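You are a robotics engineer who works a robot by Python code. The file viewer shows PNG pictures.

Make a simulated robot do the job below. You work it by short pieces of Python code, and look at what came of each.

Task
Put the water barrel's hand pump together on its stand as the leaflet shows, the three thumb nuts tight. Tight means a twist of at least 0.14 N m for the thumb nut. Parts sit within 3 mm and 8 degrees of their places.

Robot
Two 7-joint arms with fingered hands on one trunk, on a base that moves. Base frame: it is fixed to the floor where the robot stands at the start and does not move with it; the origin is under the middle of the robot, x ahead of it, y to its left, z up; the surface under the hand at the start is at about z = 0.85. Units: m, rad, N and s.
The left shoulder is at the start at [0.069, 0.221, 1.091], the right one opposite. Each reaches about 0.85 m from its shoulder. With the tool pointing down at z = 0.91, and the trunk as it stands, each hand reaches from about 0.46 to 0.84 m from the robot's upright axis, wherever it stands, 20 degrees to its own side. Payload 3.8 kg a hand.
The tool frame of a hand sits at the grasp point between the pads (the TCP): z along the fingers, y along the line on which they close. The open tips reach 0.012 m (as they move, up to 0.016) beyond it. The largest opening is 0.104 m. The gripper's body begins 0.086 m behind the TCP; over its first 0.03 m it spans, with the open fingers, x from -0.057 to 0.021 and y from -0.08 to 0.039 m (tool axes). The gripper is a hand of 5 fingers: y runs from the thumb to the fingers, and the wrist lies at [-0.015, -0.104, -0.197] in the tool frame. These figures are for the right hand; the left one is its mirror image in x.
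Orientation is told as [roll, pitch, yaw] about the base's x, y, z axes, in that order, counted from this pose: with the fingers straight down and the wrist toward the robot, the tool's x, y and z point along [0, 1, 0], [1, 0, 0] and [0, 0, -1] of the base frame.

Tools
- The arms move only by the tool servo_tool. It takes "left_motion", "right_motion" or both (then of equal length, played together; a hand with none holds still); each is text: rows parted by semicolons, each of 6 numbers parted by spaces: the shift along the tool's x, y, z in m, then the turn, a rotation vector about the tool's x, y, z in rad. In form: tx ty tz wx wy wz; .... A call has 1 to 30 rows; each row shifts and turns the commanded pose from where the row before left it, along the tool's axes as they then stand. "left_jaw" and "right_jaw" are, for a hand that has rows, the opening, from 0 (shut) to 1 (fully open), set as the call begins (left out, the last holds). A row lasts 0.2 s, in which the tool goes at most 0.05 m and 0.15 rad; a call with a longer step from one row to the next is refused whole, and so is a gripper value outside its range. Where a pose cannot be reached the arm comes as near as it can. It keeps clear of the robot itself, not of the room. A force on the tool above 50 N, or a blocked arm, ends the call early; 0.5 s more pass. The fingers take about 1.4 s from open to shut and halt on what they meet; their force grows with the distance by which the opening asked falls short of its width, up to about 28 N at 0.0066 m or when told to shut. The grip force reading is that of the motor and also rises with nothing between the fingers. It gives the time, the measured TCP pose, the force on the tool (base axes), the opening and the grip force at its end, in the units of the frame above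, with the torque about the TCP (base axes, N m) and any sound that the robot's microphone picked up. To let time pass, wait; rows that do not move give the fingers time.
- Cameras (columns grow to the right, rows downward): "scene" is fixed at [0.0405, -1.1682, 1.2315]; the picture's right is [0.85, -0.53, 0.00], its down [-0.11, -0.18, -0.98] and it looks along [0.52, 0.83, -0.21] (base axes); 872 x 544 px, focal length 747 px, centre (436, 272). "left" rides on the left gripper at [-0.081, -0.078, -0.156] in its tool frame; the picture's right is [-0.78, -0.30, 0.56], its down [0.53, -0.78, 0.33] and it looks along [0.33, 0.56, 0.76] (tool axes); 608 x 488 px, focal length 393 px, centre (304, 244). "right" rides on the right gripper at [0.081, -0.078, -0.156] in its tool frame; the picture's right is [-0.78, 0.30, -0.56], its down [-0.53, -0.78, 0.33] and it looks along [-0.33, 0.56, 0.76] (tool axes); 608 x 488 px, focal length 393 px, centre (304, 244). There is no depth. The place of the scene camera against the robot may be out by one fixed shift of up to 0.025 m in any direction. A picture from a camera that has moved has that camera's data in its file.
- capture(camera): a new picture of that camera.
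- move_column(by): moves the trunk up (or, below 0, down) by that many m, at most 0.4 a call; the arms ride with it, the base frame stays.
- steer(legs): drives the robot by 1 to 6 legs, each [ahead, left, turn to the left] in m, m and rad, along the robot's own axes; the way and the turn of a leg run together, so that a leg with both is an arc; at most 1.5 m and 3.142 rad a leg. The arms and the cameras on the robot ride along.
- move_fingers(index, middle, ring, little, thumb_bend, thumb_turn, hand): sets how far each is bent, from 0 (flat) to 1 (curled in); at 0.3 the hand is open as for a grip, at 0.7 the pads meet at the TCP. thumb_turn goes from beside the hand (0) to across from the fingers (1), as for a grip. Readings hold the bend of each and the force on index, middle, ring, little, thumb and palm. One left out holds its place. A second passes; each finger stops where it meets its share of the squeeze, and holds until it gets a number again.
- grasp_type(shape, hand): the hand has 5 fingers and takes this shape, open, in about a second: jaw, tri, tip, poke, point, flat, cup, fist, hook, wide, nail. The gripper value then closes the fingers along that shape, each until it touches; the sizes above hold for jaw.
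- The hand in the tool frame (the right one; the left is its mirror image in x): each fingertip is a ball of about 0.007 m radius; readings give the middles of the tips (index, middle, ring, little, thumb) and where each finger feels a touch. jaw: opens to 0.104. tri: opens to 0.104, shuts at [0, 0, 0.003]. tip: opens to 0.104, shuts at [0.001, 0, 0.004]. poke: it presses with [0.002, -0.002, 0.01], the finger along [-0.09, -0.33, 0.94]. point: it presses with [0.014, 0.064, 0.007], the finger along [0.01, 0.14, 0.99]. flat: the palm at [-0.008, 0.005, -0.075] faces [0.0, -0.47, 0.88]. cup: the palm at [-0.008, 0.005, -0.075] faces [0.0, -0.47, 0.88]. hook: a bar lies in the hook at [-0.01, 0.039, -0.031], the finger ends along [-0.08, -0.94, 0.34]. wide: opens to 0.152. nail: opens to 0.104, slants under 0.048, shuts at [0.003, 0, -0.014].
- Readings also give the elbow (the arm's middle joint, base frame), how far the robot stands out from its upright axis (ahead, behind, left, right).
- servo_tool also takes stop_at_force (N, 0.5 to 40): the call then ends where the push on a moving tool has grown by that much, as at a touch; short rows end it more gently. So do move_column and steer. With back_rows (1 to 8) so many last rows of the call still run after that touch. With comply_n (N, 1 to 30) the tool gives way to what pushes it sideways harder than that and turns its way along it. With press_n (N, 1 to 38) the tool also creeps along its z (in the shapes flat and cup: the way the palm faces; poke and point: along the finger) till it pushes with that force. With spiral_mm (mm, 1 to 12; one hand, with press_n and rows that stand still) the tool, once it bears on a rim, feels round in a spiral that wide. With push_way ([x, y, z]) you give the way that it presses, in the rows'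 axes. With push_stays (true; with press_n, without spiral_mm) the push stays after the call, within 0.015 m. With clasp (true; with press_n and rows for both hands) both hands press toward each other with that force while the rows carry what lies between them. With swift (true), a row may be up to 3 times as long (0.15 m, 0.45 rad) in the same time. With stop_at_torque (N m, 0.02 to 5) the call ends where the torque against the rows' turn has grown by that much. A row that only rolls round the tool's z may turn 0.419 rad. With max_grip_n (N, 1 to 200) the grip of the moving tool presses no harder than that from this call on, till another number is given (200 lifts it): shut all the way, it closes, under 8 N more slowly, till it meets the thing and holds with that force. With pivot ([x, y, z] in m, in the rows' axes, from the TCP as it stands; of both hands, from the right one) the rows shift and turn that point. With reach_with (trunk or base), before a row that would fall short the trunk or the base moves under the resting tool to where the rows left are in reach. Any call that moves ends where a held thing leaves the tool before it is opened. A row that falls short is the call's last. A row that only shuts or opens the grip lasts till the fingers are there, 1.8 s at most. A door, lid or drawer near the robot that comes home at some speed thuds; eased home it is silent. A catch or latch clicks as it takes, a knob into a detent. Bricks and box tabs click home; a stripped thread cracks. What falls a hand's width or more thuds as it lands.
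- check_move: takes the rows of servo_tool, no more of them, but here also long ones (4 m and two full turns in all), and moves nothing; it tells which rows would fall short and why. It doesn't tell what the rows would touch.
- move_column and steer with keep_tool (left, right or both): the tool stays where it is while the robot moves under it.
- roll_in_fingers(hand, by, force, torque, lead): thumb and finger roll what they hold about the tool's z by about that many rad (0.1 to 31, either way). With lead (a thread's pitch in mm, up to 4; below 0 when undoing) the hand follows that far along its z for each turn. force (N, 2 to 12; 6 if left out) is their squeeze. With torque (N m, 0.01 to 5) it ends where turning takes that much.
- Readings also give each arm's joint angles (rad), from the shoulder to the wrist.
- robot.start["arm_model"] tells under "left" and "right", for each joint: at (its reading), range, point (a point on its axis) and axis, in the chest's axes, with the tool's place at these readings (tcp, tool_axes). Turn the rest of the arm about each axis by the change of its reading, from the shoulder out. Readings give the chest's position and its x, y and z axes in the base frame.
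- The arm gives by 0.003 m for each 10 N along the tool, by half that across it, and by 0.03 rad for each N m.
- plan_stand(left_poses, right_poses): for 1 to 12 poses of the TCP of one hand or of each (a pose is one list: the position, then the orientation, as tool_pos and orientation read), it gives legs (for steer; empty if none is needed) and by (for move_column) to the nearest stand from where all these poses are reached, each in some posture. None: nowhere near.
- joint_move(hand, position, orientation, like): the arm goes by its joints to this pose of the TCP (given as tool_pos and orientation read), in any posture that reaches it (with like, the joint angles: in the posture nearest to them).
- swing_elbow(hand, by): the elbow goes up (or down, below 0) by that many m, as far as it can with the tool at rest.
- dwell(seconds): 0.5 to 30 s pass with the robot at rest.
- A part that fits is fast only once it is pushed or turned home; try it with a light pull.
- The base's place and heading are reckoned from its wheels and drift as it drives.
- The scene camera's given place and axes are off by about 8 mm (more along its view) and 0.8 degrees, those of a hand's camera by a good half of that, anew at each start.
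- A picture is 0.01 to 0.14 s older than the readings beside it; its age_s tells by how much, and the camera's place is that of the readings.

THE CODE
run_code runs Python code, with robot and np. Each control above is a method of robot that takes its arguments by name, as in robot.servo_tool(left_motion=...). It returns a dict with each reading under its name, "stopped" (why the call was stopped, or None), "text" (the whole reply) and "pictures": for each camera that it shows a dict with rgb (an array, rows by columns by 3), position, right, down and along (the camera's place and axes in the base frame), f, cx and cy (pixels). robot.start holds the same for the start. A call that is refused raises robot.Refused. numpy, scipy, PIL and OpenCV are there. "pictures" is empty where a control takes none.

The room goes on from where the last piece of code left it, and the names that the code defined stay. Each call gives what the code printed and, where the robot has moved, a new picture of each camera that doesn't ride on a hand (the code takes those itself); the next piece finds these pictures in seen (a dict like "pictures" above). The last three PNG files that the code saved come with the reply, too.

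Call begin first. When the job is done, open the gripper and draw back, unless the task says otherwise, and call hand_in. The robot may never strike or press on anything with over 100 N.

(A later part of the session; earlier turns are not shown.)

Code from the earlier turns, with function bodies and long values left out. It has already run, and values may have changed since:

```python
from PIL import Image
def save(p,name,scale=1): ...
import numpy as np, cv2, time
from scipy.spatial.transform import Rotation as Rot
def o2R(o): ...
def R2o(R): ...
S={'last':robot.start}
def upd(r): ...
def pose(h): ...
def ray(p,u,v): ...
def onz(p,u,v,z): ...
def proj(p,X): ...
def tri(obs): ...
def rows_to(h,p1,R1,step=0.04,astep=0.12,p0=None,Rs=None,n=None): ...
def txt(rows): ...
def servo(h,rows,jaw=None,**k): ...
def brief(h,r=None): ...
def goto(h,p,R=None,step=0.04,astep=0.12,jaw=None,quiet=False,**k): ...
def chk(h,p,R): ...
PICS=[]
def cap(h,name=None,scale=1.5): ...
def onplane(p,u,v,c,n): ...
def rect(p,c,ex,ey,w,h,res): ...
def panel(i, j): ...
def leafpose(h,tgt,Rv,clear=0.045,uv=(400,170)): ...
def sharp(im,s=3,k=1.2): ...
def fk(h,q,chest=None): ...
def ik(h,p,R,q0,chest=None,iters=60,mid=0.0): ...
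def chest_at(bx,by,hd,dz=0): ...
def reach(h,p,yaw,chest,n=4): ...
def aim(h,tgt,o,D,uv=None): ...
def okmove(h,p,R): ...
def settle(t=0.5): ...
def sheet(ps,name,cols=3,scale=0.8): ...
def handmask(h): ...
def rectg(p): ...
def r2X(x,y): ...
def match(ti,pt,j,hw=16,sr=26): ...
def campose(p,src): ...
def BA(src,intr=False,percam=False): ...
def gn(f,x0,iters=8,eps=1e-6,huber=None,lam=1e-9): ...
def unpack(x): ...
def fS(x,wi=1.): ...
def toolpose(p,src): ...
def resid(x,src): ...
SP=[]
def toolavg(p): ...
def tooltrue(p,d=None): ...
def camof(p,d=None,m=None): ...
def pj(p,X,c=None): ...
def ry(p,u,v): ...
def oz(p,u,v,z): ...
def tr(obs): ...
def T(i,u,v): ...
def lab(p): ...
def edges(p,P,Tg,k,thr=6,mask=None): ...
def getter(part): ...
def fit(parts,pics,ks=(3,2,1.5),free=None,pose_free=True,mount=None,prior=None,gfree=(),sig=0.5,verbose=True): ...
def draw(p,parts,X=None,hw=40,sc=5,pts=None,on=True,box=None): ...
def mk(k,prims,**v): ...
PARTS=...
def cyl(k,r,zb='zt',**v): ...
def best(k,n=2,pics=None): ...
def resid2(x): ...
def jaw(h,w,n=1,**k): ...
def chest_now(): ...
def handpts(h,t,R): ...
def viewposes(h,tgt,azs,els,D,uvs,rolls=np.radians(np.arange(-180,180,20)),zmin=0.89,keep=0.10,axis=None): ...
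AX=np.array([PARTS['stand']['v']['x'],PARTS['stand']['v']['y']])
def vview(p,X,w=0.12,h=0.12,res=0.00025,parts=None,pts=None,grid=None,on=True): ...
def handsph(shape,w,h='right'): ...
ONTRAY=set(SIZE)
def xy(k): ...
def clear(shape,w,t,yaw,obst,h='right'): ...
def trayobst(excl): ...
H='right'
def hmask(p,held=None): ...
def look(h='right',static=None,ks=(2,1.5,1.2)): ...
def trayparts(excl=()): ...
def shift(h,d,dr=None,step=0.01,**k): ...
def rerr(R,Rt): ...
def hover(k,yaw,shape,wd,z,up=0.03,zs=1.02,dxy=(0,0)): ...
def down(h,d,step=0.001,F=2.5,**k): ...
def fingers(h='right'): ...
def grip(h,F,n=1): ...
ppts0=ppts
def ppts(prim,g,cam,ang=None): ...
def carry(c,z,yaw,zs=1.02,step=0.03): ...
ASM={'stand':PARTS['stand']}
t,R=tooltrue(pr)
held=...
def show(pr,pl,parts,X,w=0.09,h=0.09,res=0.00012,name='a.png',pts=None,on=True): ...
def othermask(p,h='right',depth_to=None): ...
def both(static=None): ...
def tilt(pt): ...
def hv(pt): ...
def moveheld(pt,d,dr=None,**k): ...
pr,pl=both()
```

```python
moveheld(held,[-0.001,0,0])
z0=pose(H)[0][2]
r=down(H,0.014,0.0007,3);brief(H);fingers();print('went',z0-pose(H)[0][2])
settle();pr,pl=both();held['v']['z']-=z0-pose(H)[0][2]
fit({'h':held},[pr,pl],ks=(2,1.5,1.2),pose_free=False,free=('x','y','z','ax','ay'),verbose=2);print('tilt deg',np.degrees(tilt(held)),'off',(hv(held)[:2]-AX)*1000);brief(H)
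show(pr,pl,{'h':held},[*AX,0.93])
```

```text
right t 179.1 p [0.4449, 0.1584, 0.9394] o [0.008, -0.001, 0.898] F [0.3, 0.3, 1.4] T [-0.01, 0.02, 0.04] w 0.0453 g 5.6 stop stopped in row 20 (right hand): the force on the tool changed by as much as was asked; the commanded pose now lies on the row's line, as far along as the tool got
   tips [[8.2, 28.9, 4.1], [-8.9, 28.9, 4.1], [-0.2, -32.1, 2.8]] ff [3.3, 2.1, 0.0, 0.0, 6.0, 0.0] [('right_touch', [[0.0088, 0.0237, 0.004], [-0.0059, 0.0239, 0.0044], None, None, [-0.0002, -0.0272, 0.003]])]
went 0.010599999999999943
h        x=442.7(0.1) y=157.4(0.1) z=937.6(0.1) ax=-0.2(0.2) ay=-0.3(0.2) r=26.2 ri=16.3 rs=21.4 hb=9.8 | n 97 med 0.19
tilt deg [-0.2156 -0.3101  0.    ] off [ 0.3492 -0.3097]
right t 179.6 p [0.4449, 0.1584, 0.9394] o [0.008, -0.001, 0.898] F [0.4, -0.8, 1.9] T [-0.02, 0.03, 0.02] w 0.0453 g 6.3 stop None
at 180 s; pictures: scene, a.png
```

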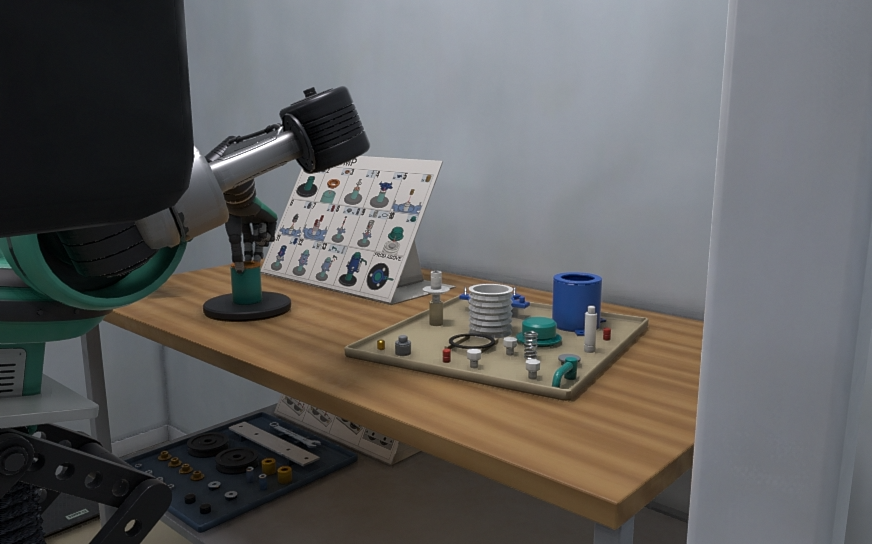

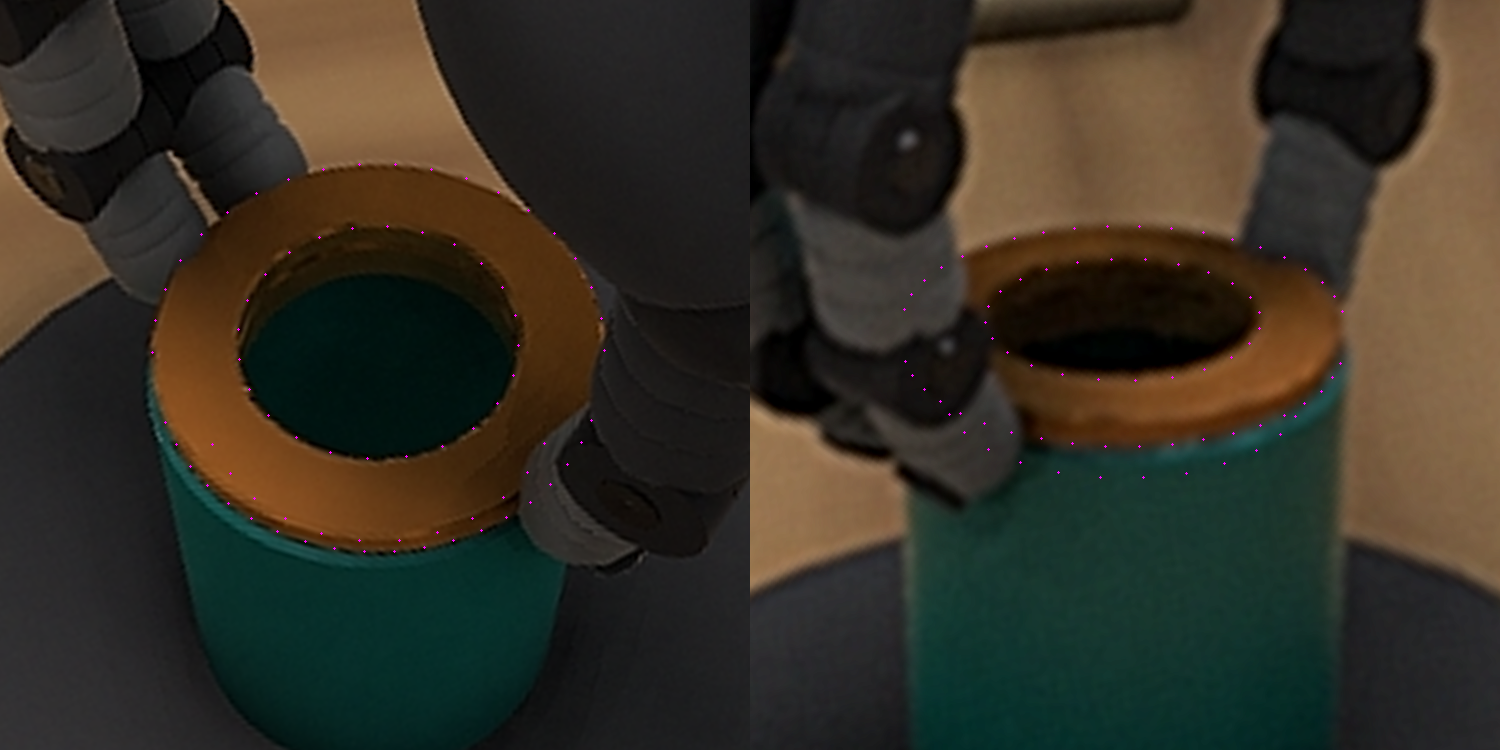

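```python
def push(h,n,step=0.0005,Fmax=8):
    for i in range(n):
        t,R=pose(h);r=servo(h,[np.r_[R.T@[0,0,-step],0,0,0]]+[np.zeros(6)]*2)
        print('  z %.4f F %s w %s'%(r[h+'_tool_pos'][2],r[h+'_force'],r[h+'_width']),[l for l in r['text'].split('\n') if 'sound' in l or 'click' in l or 'heard' in l],r['stopped'] or '')
        if r[h+'_force'][2]>Fmax or r['stopped']: break
push(H,5,0.0006,6)
pr,pl=both();fit({'h':held},[pr,pl],ks=(2,1.5,1.2),pose_free=False,free=('x','y','z','ax','ay'),verbose=2);fingers()
show(pr,pl,{'h':held},[*AX,0.93],on=False)
```

```text
z 0.9395 F [-1.2, -1.1, 1.3] w 0.0453 [] 
  z 0.9391 F [0.0, -1.3, 2.5] w 0.0453 [] 
  z 0.9390 F [-0.2, -1.1, 3.1] w 0.0453 [] 
  z 0.9392 F [-0.8, -1.5, 4.9] w 0.0449 [] 
  z 0.9387 F [0.3, -2.2, 3.8] w 0.0446 [] 
h        x=442.4(0.1) y=157.6(0.1) z=937.7(0.1) ax=-0.1(0.2) ay=-0.2(0.2) r=26.2 ri=16.3 rs=21.4 hb=9.8 | n 88 med 0.20
   tips [[9.4, 28.9, 4.2], [-8.9, 28.9, 4.1], [-1.5, -31.7, 3.2]] ff [2.5, 1.9, 0.0, 0.0, 6.1, 0.0] [('right_touch', [[0.0088, 0.024, 0.0042], [-0.0071, 0.0238, 0.0022], None, None, [0.0003, -0.0274, 0.0031]])]
at 183 s; pictures: scene, a.png
```

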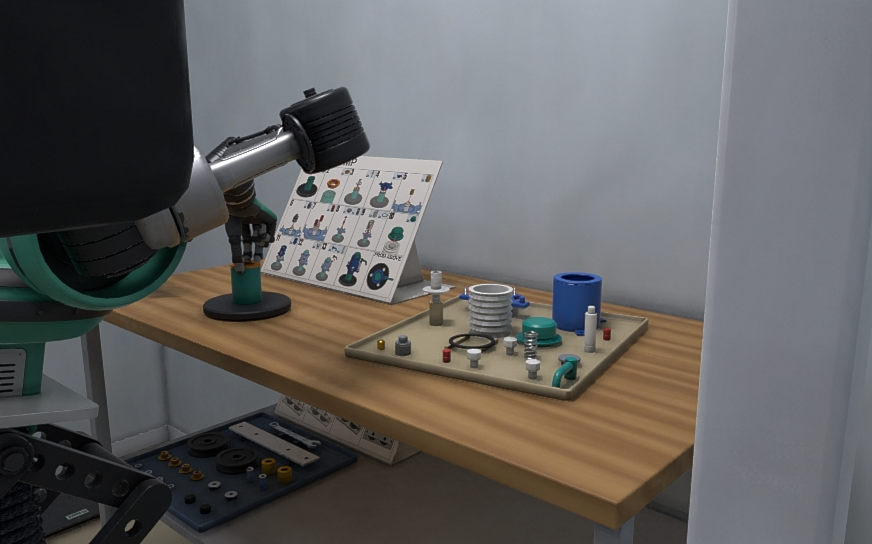

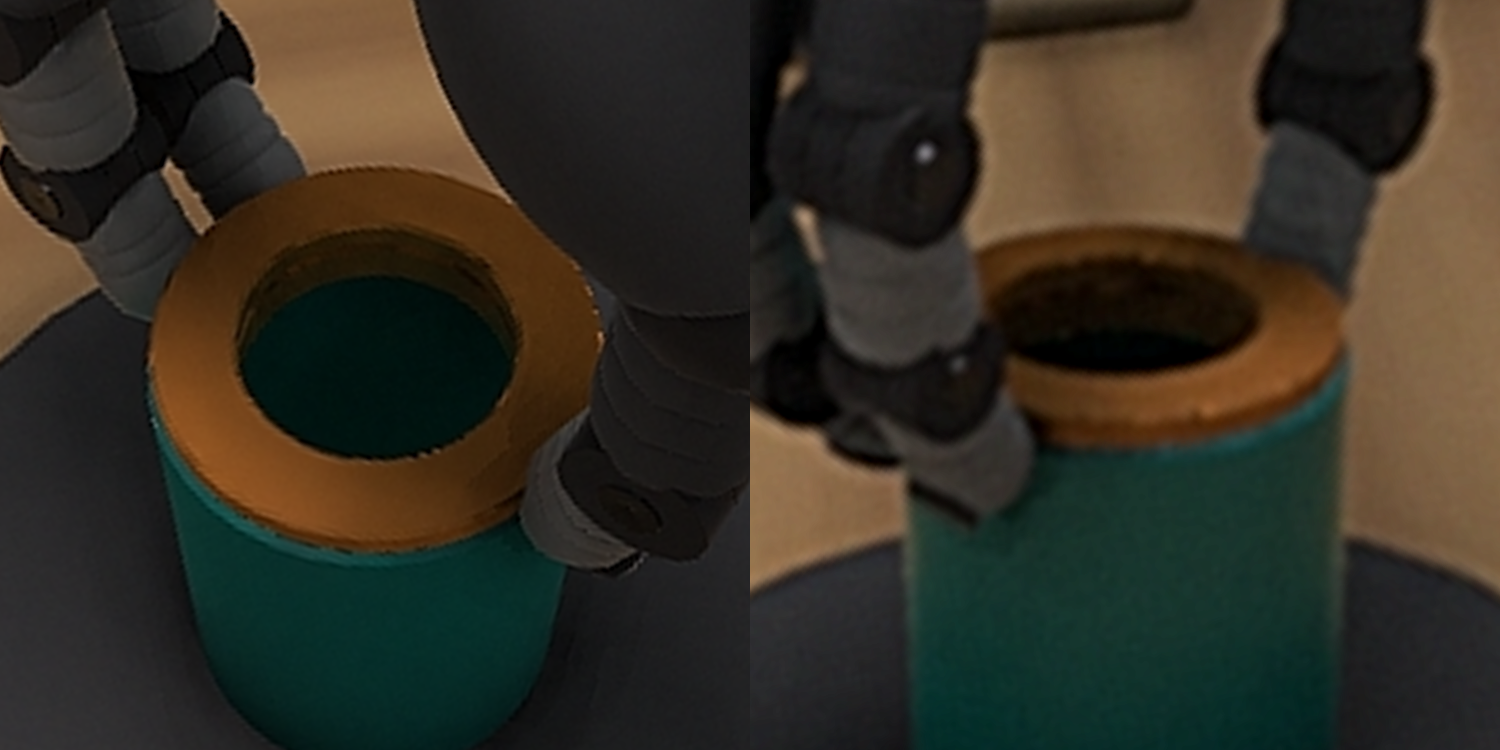

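```python
def release(wd,up=0.04,back=0.0):
    if back: down(H,-back,0.0007,None)
    jaw(H,wd);settle(0.5);fingers()
    r=down(H,-0.008,0.002,None);r=down(H,-(up-0.008),0.008,None);settle();brief(H)
release(0.07,0.04,0.0015)
pr,pl=both();fit({'h':held},[pr,pl],ks=(2,1.5,1.2),pose_free=False,free=('x','y','z','ax','ay'),verbose=2)
show(pr,pl,{'h':held},[*AX,0.93],on=False)
```

```text
tips [[9.1, 42.0, 3.7], [-8.7, 42.0, 3.9], [-0.2, -43.0, 2.6]] ff [0.0, 0.0, 0.0, 0.0, 0.0, 0.0] [('right_touch', [[0.008, 0.0241, 0.0031], [-0.0072, 0.0237, 0.0029], None, None, [-0.0002, -0.0264, 0.0033]])]
right t 189.1 p [0.4441, 0.1567, 0.9775] o [0.009, -0.001, 0.898] F [0.1, 0.1, 0.3] T [-0.02, -0.02, -0.01] w 0.069 g 0.1 stop None
h        x=442.5(0.1) y=157.4(0.1) z=937.4(0.1) ax=-0.2(0.2) ay=-0.6(0.2) r=26.2 ri=16.3 rs=21.4 hb=9.8 | n 131 med 0.22
at 189 s; pictures: scene, a.png
```

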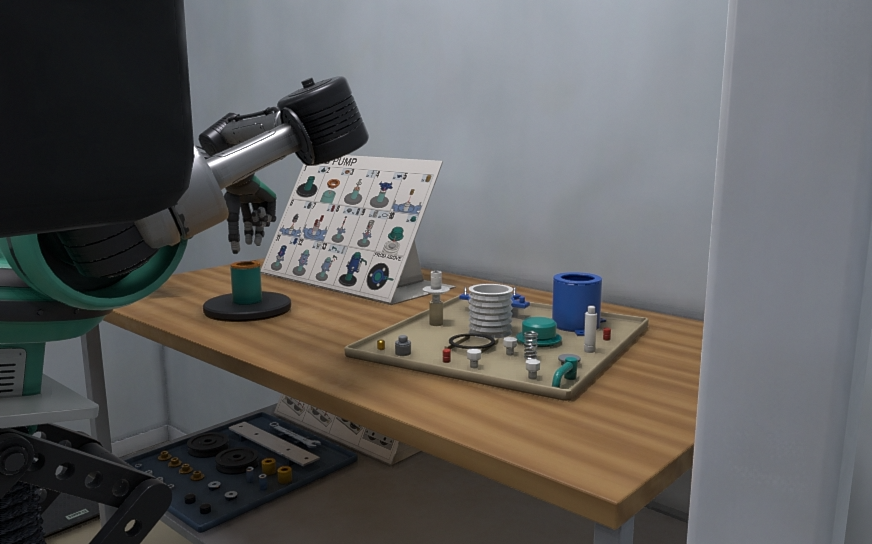

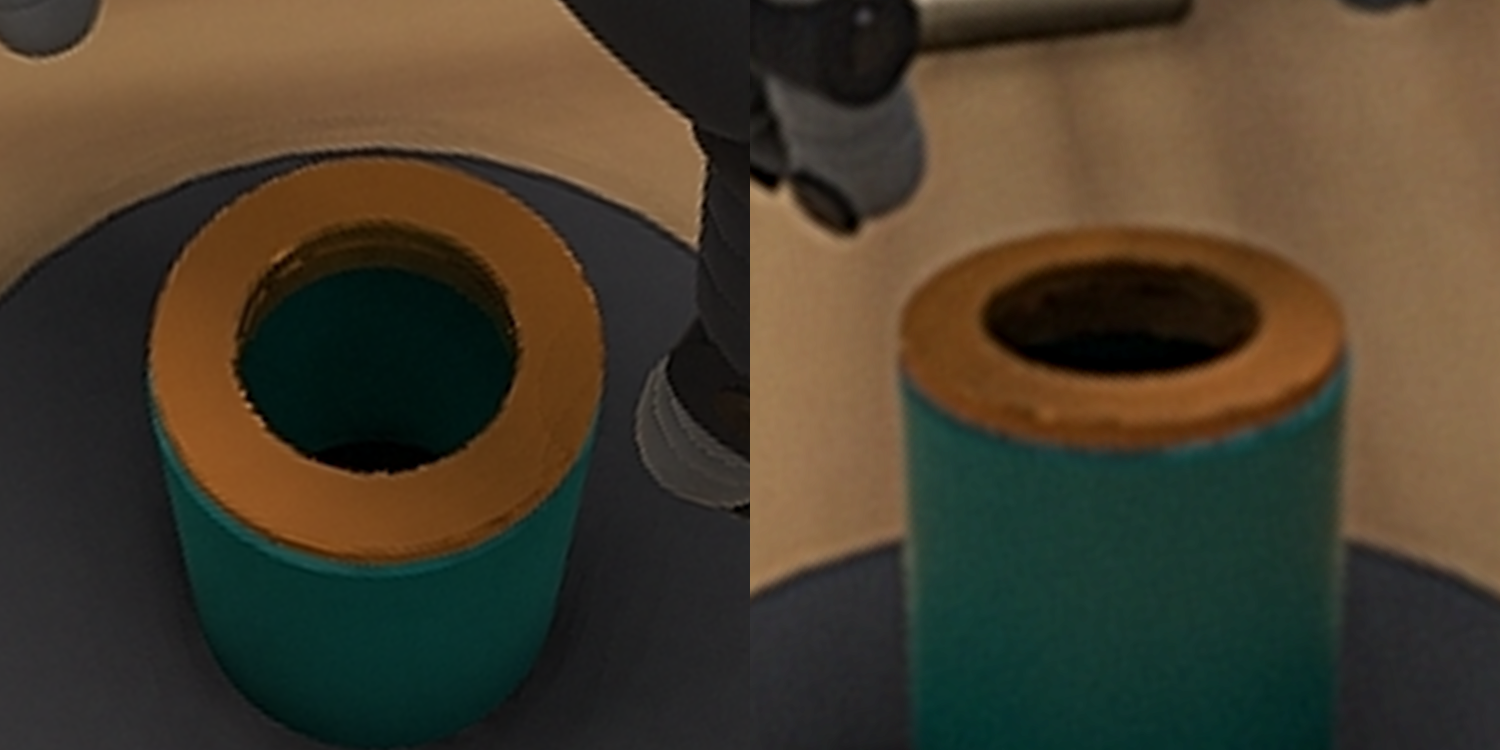

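```python
ASM={'stand':{'v':PARTS['stand']['v'],'prims':[('side','r','z-0.004','z-0.055',14),('far','R','zf',60)]},'ring':{'v':dict(x=AX[0],y=AX[1],z=.9375,r=.0262,ri=.0163),'prims':[('far','r','z',40),('all','ri','z',24)]}}
p=hover('tube',0.5,'tri',0.032,0.941,up=0.025)
r=down(H,0.025,0.003,3);settle();brief(H)
grip(H,7)
p=look(H,trayparts(['tube']));Image.fromarray(draw(p,{'o':PARTS['tube']},pose(H)[0],90,4)).save('a.png')
```

```text
hover err mm [-0.85 -0.17  0.15] mrad [-0.  -2.3 -4. ] d [ 0.5  0.3 -0.5  0.4 -0.2  0.2]
hover err mm [-0.07  0.    0.32] mrad [ 0.4 -1.7  5.2] d [ 0.4 -0.   0.2  0.2 -0.  -0. ]
right t 195.3 p [0.6824, -0.1227, 0.9651] o [0.001, 0.002, 0.495] F [0.8, 0.7, -0.4] T [-0.05, 0.01, 0.0] w 0.0322 g 0.1 stop None
right t 198.2 p [0.6826, -0.1228, 0.941] o [0.001, 0.002, 0.495] F [0.2, -0.8, -0.5] T [0.01, 0.01, 0.01] w 0.0322 g 0.0 stop None
right t 200.4 p [0.6826, -0.1227, 0.9409] o [0.001, 0.002, 0.495] F [0.7, 0.9, 0.6] T [-0.04, 0.0, 0.01] w 0.0133 g 5.9 stop None
   tips [[9.5, 12.8, 3.9], [-8.5, 12.1, 3.2], [-0.1, -13.9, 3.0]] ff [2.1, 1.9, 0.0, 0.0, 4.3, 0.0] [('right_touch', [[0.0058, 0.0093, 0.0041], [-0.0064, 0.0081, 0.0025], None, None, [0.0007, -0.007, 0.003]])]
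at 200 s; pictures: scene, a.png
```

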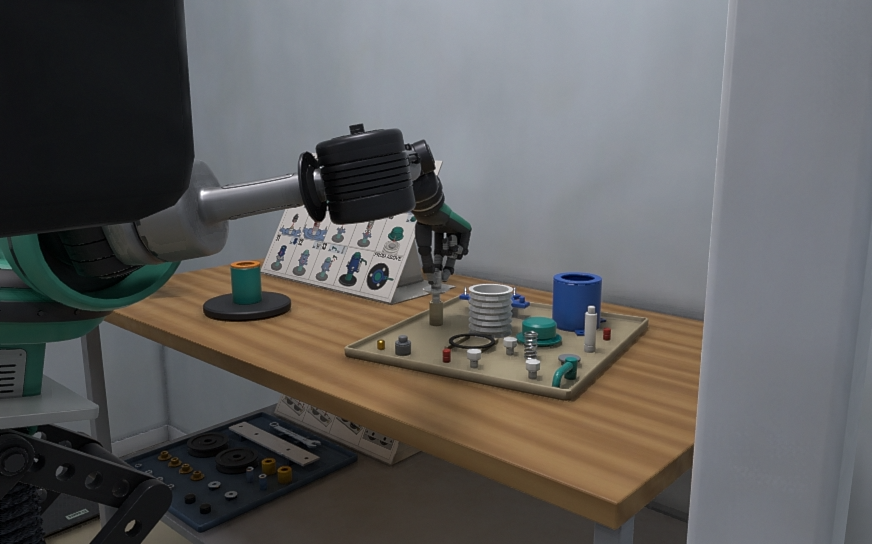

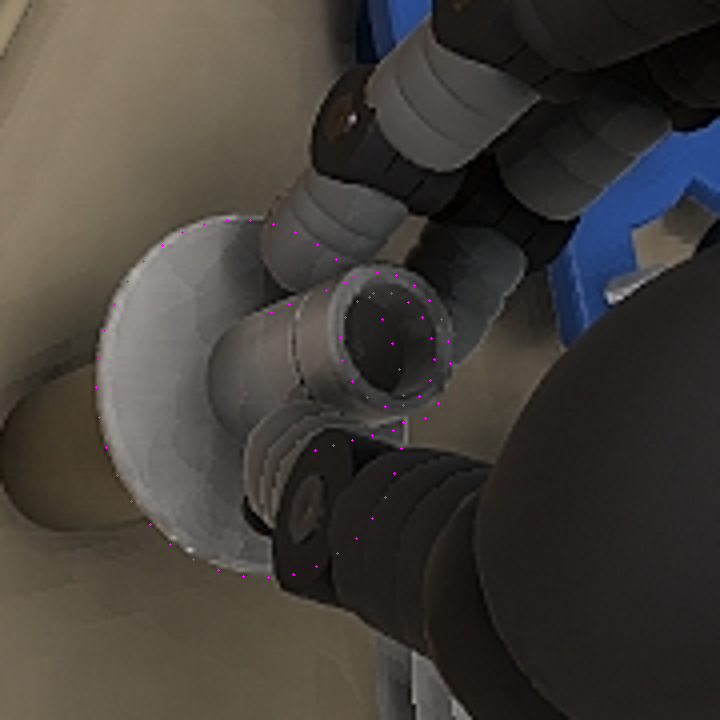

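```python
r=down(H,-0.012,0.002,4);brief(H)
r=down(H,-0.045,0.004,4);settle();brief(H);fingers()
s=cap('scene');Image.fromarray(draw(s,None,pose(H)[0]-[0,0,0.05],55,7)).save('a.png')
```

```text
right t 202.1 p [0.683, -0.1233, 0.9531] o [0.001, 0.002, 0.495] F [0.7, -0.3, 0.0] T [0.02, -0.04, -0.02] w 0.013 g 7.2 stop None
right t 205.4 p [0.6819, -0.1223, 0.9979] o [0.001, 0.002, 0.495] F [-0.2, 0.6, -0.4] T [0.0, -0.01, 0.05] w 0.0127 g 7.2 stop None
   tips [[8.6, 13.0, 3.0], [-9.6, 12.1, 3.4], [-0.1, -13.9, 3.0]] ff [2.8, 3.0, 0.1, 0.0, 5.6, 0.0] [('right_touch', [[0.0057, 0.0077, 0.0032], [-0.006, 0.0075, 0.0031], None, None, [0.001, -0.0082, 0.0032]])]
at 205 s; pictures: scene, a.png
```

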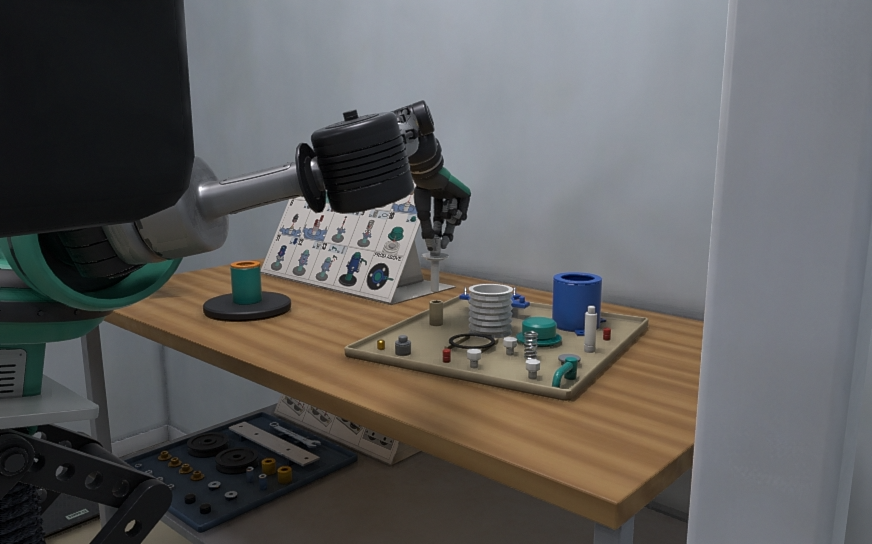

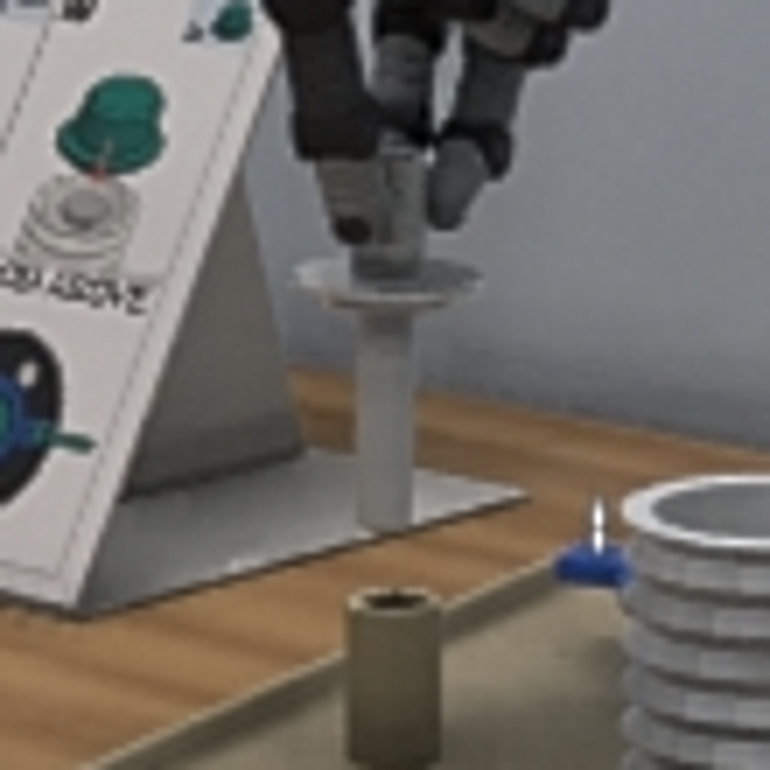

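```python
ONTRAY.discard('tube')
carry(AX,1.034,0.9,zs=1.055)
pr,pl=both();t,R=tooltrue(pr)
held={'v':dict(x=t[0],y=t[1],z=t[2]+0.005,ax=0,ay=0,r=.009,rf=.0229,hf=.0296,rl=.007,L=.09),'prims':[('far','r','z',20),('near','rf','z-hf-0.001',40),('far','rf','z-hf',40),('side','rl','z-0.05','z-L+0.002',12),('near','rl','z-L',12)]}
show(pr,pl,{'h':held},[*AX,0.985],.08,.14,.00014)
```

```text
right t 211.8 p [0.4435, 0.1588, 1.0354] o [-0.006, -0.004, 0.906] F [0.4, -0.2, 0.6] T [0.01, -0.01, 0.03] w 0.0124 g 6.9 stop None
at 212 s; pictures: scene, a.png
```

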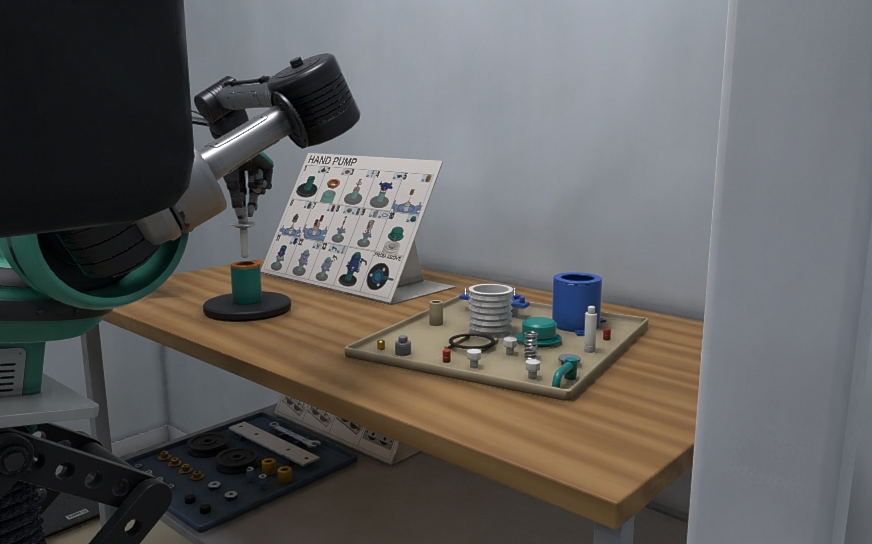

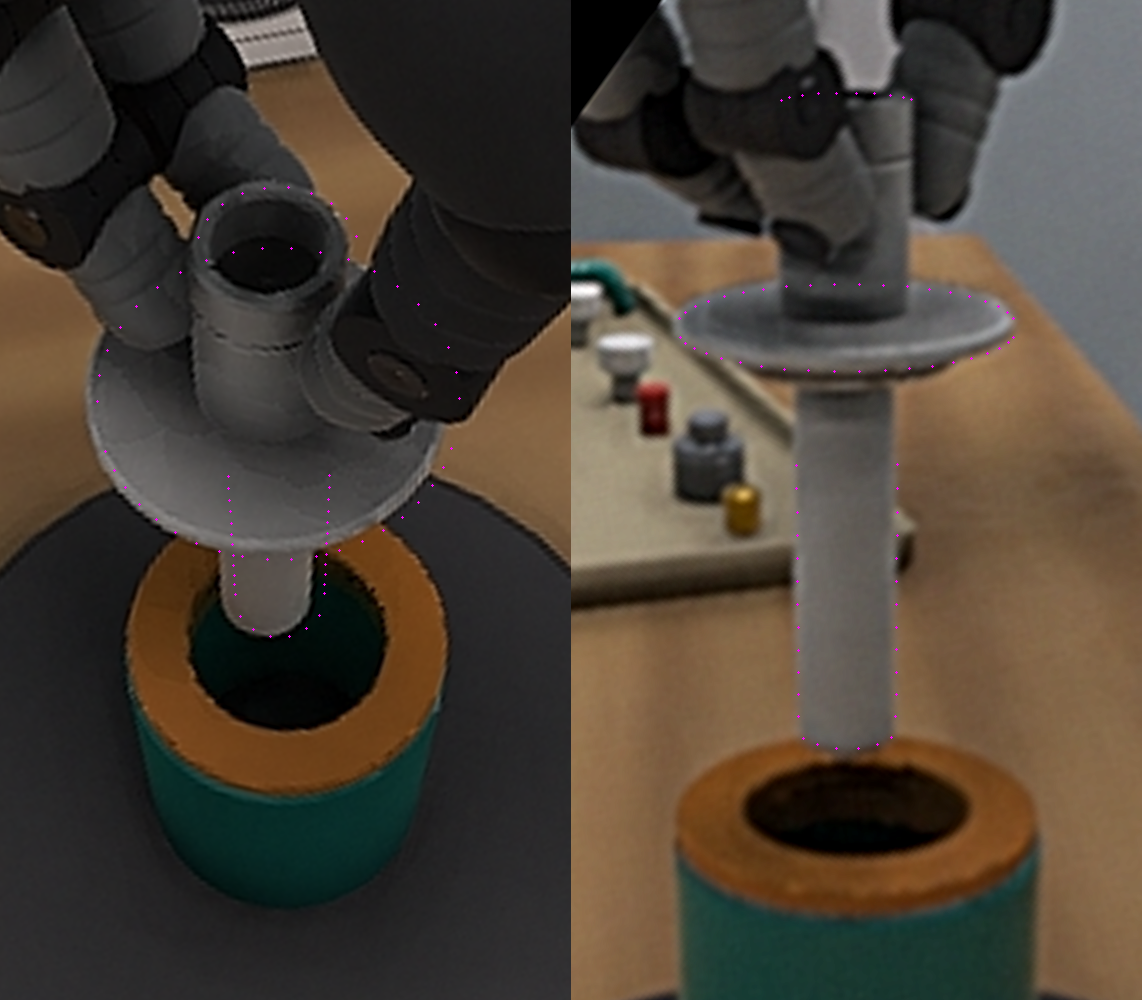

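```python
def meas(held,free=('x','y','z','ax','ay'),ks=(2,1.5,1.2),tgt=None,ps=None,zref=None,prior=None):
    pr,pl=ps or both()
    fit({'h':held},[pr,pl],ks=ks,pose_free=False,free=free,verbose=2,prior=prior)
    c=hv(held);tl=tilt(held);tgt=AX if tgt is None else tgt
    if zref is not None: c=c+np.cross(tl,[0,0,zref])
    print('   tilt deg',np.degrees(tl[:2]).round(2),'off mm',((c[:2]-tgt)*1000).round(2),'in hand',((hv(held)-tooltrue(pr)[0])@tooltrue(pr)[1]*1000).round(1))
    return pr,pl
meas(held,('x','y','z','ax','ay','rl'),(4,3,2,1.5),ps=(pr,pl))
moveheld(held,[*(AX-hv(held)[:2]),0],-tilt(held),step=0.003)
r=down(H,0.05,0.004,3);settle();held['v']['z']-=0.05
held['prims']=[('far','r','z',20),('near','rf','z-hf-0.001',40),('far','rf','z-hf',40),('side','r','z-0.012','z-0.027',6)]
pr,pl=meas(held,zref=-0.03)
show(pr,pl,{'h':held},[*AX,0.955],.08,.08,.00012)
```

```text
h        x=444.4(0.1) y=159.8(0.1) z=1040.5(0.1) ax=0.7(0.1) ay=0.4(0.1) r=9.0 rf=22.9 hf=29.6 rl=7.0(0.1) L=90.0 | n 106 med 0.37
   tilt deg [0.83 0.49] off mm [1.98 2.01] in hand [-0.   1.2 -5. ]
h        x=441.9(0.2) y=158.3(0.2) z=991.9(0.1) ax=0.3(0.4) ay=1.0(0.3) r=9.0 rf=22.9 hf=29.6 rl=7.0 L=90.0 | n 68 med 0.26
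   tilt deg [0.31 1.14] off mm [-1.08  0.73] in hand [-0.1  1.2 -5.4]
at 216 s; pictures: scene, a.png
```

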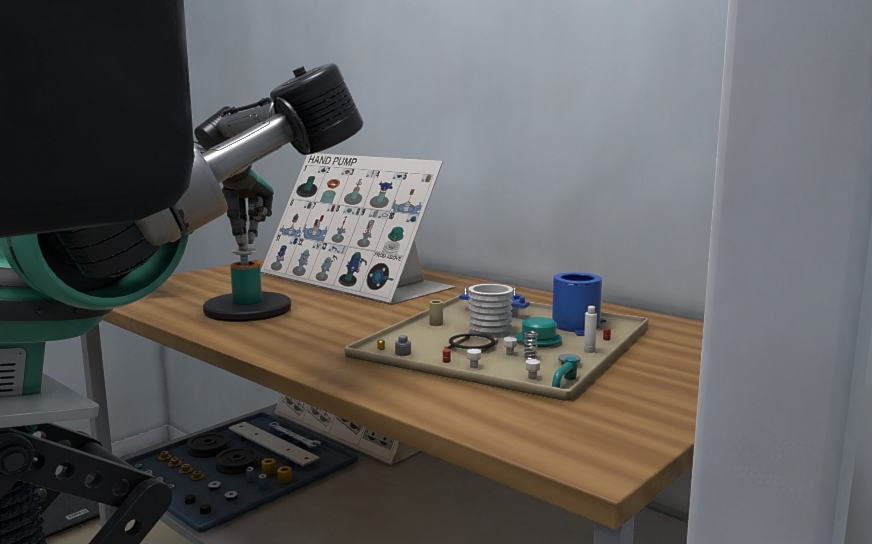

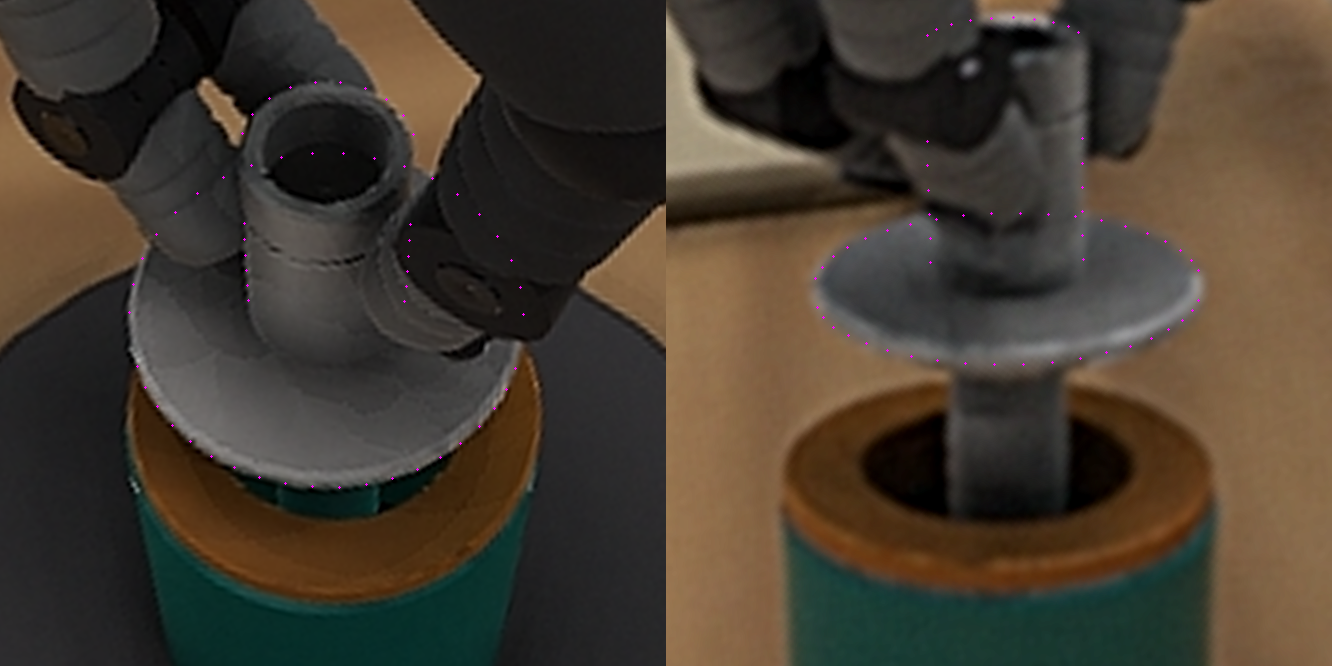

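```python
moveheld(held,[0.0011,-0.0007,-0.012],step=0.003)
pr,pl=meas(held,zref=-0.03)
c=hv(held)+np.cross(tilt(held),[0,0,-0.03]);moveheld(held,[*(AX-c[:2]),0])
z0=pose(H)[0][2]
r=down(H,0.014,0.0007,3);settle();brief(H);held['v']['z']-=z0-pose(H)[0][2]
push(H,3,0.0006,4.5)
pr,pl=meas(held,zref=-0.03)
show(pr,pl,{'h':held},[*AX,0.945],.08,.08,.00012,on=False)
```

```text
h        x=442.6(0.2) y=158.1(0.2) z=980.3(0.1) ax=-1.2(0.3) ay=0.6(0.3) r=9.0 rf=22.9 hf=29.6 rl=7.0 L=90.0 | n 69 med 0.24
   tilt deg [-1.39  0.67] off mm [-0.12 -0.42] in hand [ 0.5  1.7 -5.3]
right t 224.1 p [0.4423, 0.1548, 0.9622] o [-0.015, 0.007, 0.908] F [-0.1, 0.9, 1.0] T [0.0, 0.01, -0.06] w 0.0141 g 6.7 stop None
  z 0.9622 F [0.3, 1.2, 1.1] w 0.0141 [] 
  z 0.9620 F [0.0, -0.5, 1.6] w 0.0141 [] 
  z 0.9620 F [0.3, 0.9, 3.2] w 0.0141 [] 
h        x=444.1(0.2) y=159.2(0.2) z=968.0(0.1) ax=-2.9(0.4) ay=1.7(0.5) r=9.0 rf=22.9 hf=29.6 rl=7.0 L=90.0 | n 62 med 0.28
   tilt deg [-3.33  1.95] off mm [ 0.72 -0.31] in hand [ 0.3  3.2 -5.1]
at 226 s; pictures: scene, a.png
```

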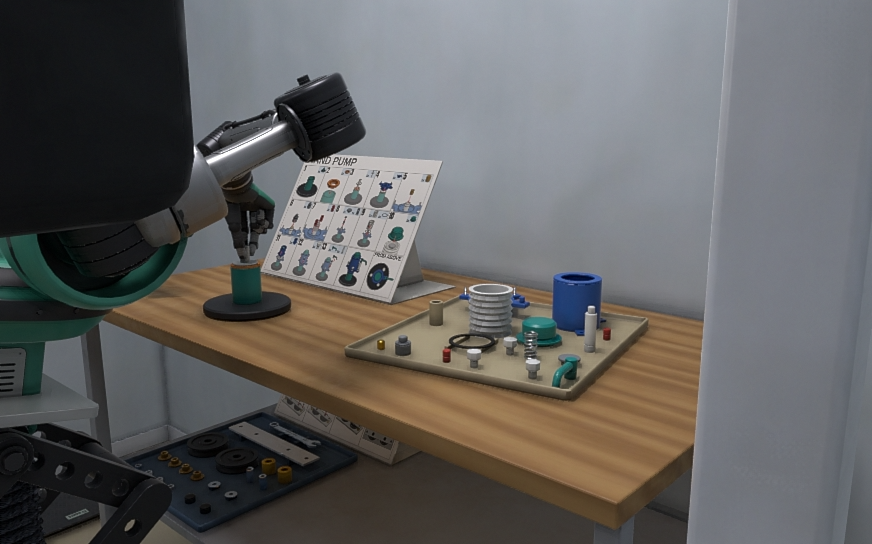

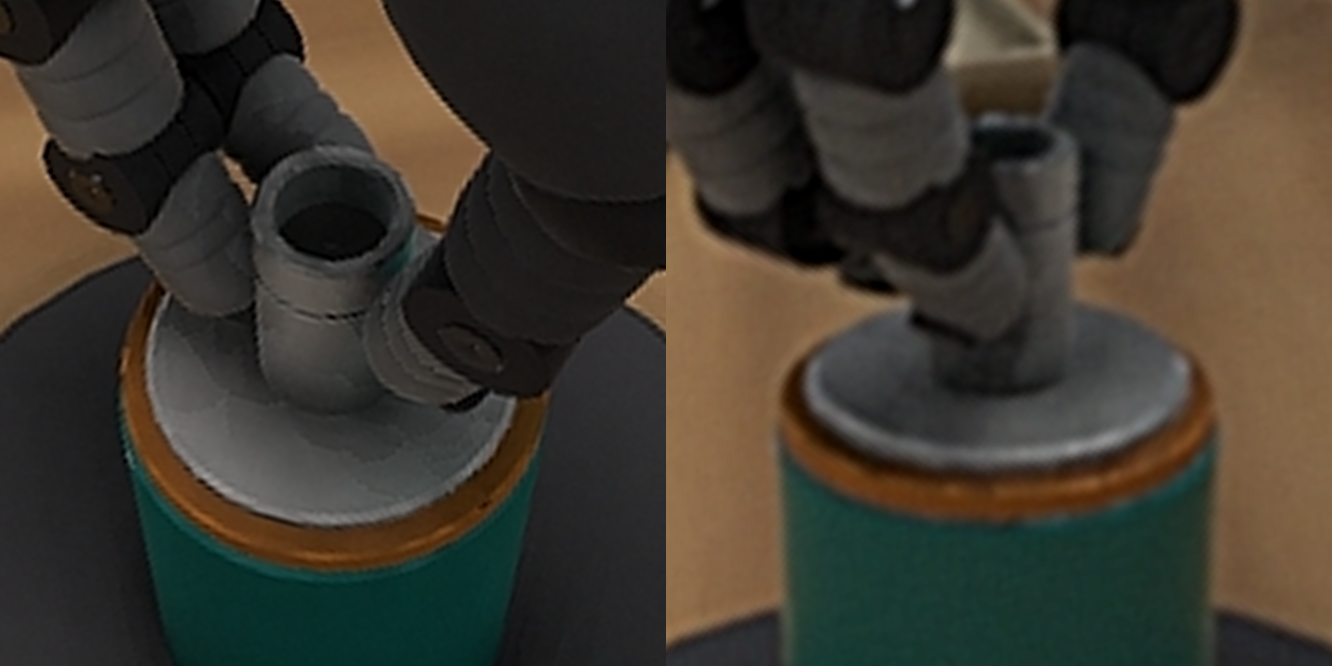

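```python
fingers()
release(0.034,0.04,0.001)
held['v'].update(ax=0,ay=0,x=AX[0],y=AX[1],ri=.0066)
held['prims']+=[('all','ri','z',16)]
pr,pl=meas(held,('x','y','z','ax','ay','hf'),zref=-0.03)
show(pr,pl,{'h':held},[*AX,0.945],.08,.08,.00012)
```

```text
tips [[8.3, 13.3, 3.8], [-8.2, 12.2, 2.9], [0.1, -13.4, 1.8]] ff [3.7, 4.3, 0.1, 0.0, 5.7, 0.0] [('right_touch', [[0.0063, 0.0088, 0.0031], [-0.005, 0.008, 0.0023], None, None, [0.0008, -0.0079, 0.0021]])]
   tips [[8.8, 23.9, 3.8], [-8.3, 23.6, 3.8], [0.1, -25.1, 2.4]] ff [0.0, 0.1, 0.0, 0.1, 0.1, 0.1] [('right_touch', [[0.006, 0.0098, 0.0038], [-0.0047, 0.0084, 0.0038], None, None, [0.0005, -0.0079, 0.002]])]
right t 231.9 p [0.4432, 0.1556, 1.0015] o [-0.015, 0.007, 0.908] F [0.4, -0.8, 0.4] T [-0.03, 0.02, -0.02] w 0.034 g 0.2 stop None
h        x=442.4(0.1) y=157.4(0.1) z=968.6(0.2) ax=-0.0(0.2) ay=-0.7(0.3) r=9.0 rf=22.9 hf=29.5(0.2) rl=7.0 L=90.0 ri=6.6 | n 116 med 0.21
   tilt deg [-0.03 -0.76] off mm [ 0.36 -0.33] in hand [ 1.4  1.  33.2]
at 232 s; pictures: scene, a.png
```

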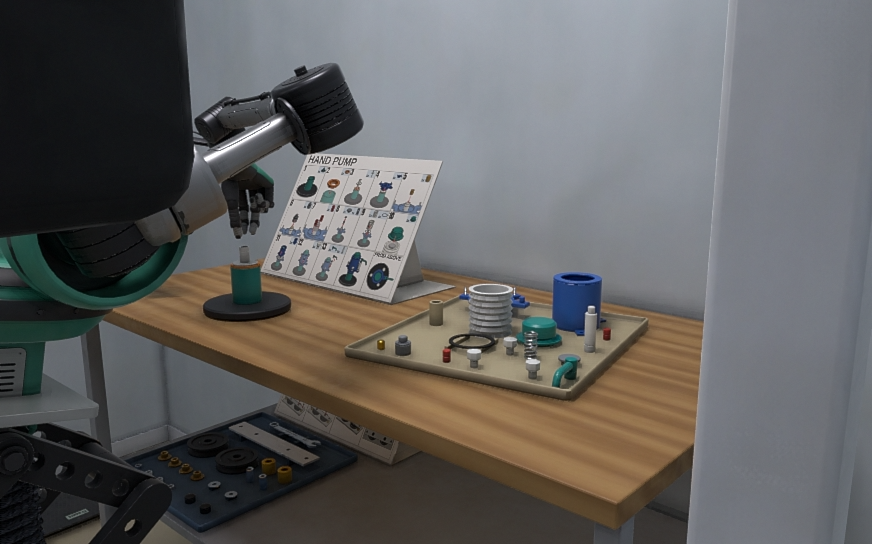

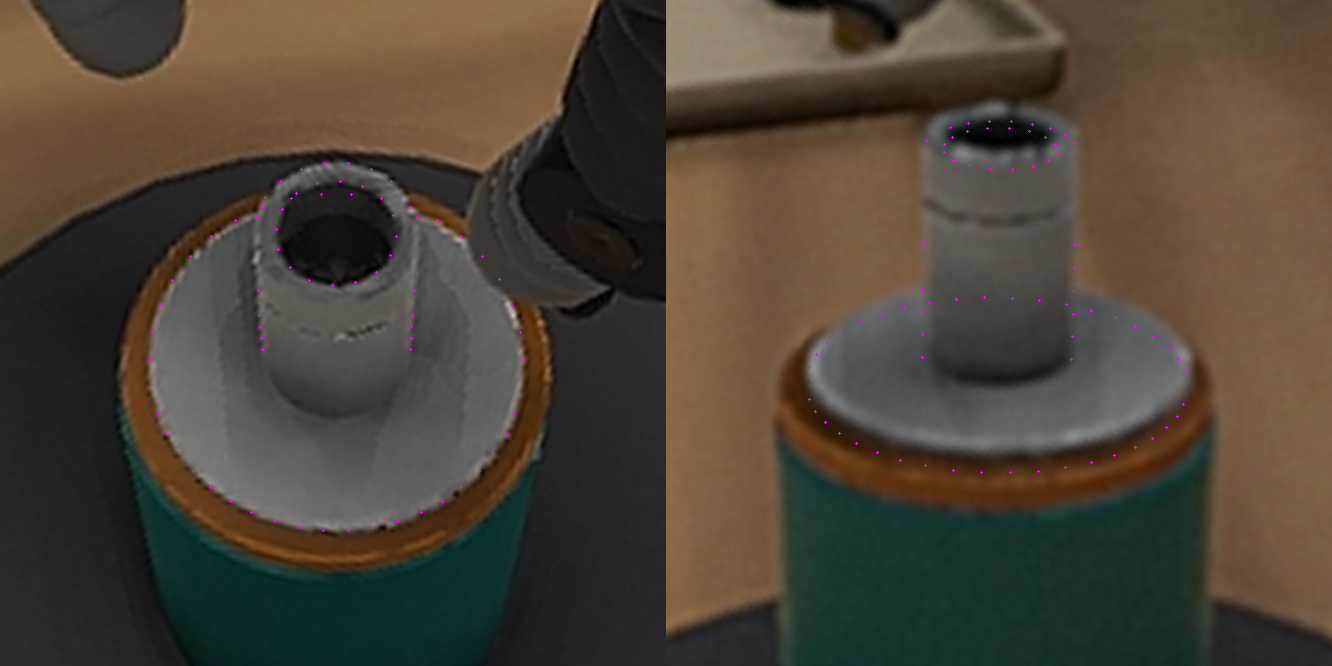

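```python
wl=[p for p in PICS if p['cam']=='left' and np.linalg.norm(p['position']-camof(pl)[0])<0.02]
w0=wl[0];w0['mask']=handmask('left');print(len(wl),w0['id'])
st={'v':dict(PARTS['stand']['v'],zb=.851,zn=.866,Rb=.0798),'prims':PARTS['stand']['prims']+[('near','r','zn',20)]}
fit({'s':st},SP+[w0],ks=(3,2,1.5,1.2),free=('x','y','z','r','ri','R','zf','zn'),verbose=2);print(w0['d']*1000)
AX=hv(st)[:2].copy()
ASM={'stand':{'v':st['v'],'prims':[('side','r','z-0.012','z-0.06',14),('far','R','zf',80),('near','r','zn',20)]}}
for p in wl[-6:]:
    p['d']=np.zeros(6);fit(ASM,[p],ks=(3,2,1.5,1.2),free=(),verbose=False);print(camof(p)[0],pj(p,[*AX,0.96]),p['d']*1000)
pr['d']=np.zeros(6);fit(ASM,[pr],ks=(3,2,1.5,1.2),free=(),verbose=False)
held['v']['z']+=0.001
meas(held,('x','y','z','ax','ay','hf'),zref=-0.03,ps=(pr,pl))
show(pr,pl,{'h':held,**ASM},[*AX,0.91],.18,.16,.00022)
```

```text
14 67
s        x=442.4(0.2) y=157.6(0.2) z=933.1(0.4) r=26.9(0.0) ri=21.9(0.0) R=79.5(0.1) zf=864.2(0.5) zb=851.0 zn=868.4(0.5) Rb=79.8 | n 702 med 0.14
[-0.4127  0.3608  0.0401  0.1331  0.28   -0.0589]
[0.3917 0.4504 1.0831] [476.3905 279.051 ] [-0.8179 -0.1557 -0.0471  0.1852  0.2104 -0.4122]
[0.392  0.4499 1.083 ] [476.2851 279.0867] [-1.082   0.1557 -0.2222  0.3471  0.4013 -0.4212]
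[0.3924 0.4498 1.083 ] [476.1971 279.2093] [-0.9397  0.075  -0.1813  0.2692  0.4672 -0.386 ]
[0.3919 0.4498 1.083 ] [476.2698 279.1385] [-1.178   0.0527 -0.1661  0.2613  0.5472 -0.4975]
[0.3919 0.4496 1.083 ] [476.472  279.0238] [-1.0761  0.088  -0.2944  0.3619  0.5408 -0.4406]
[0.3918 0.4498 1.083 ] [476.367  279.1214] [-1.151   0.0762 -0.2301  0.3176  0.4834 -0.4778]
h        x=442.3(0.1) y=157.3(0.1) z=969.2(0.1) ax=0.0(0.2) ay=0.4(0.2) r=9.0 rf=22.9 hf=28.2(0.2) rl=7.0 L=90.0 ri=6.6 | n 136 med 0.18
   tilt deg [0.03 0.47] off mm [-0.29 -0.35] in hand [ 1.6  0.7 32.6]
at 232 s; pictures: a.png
```

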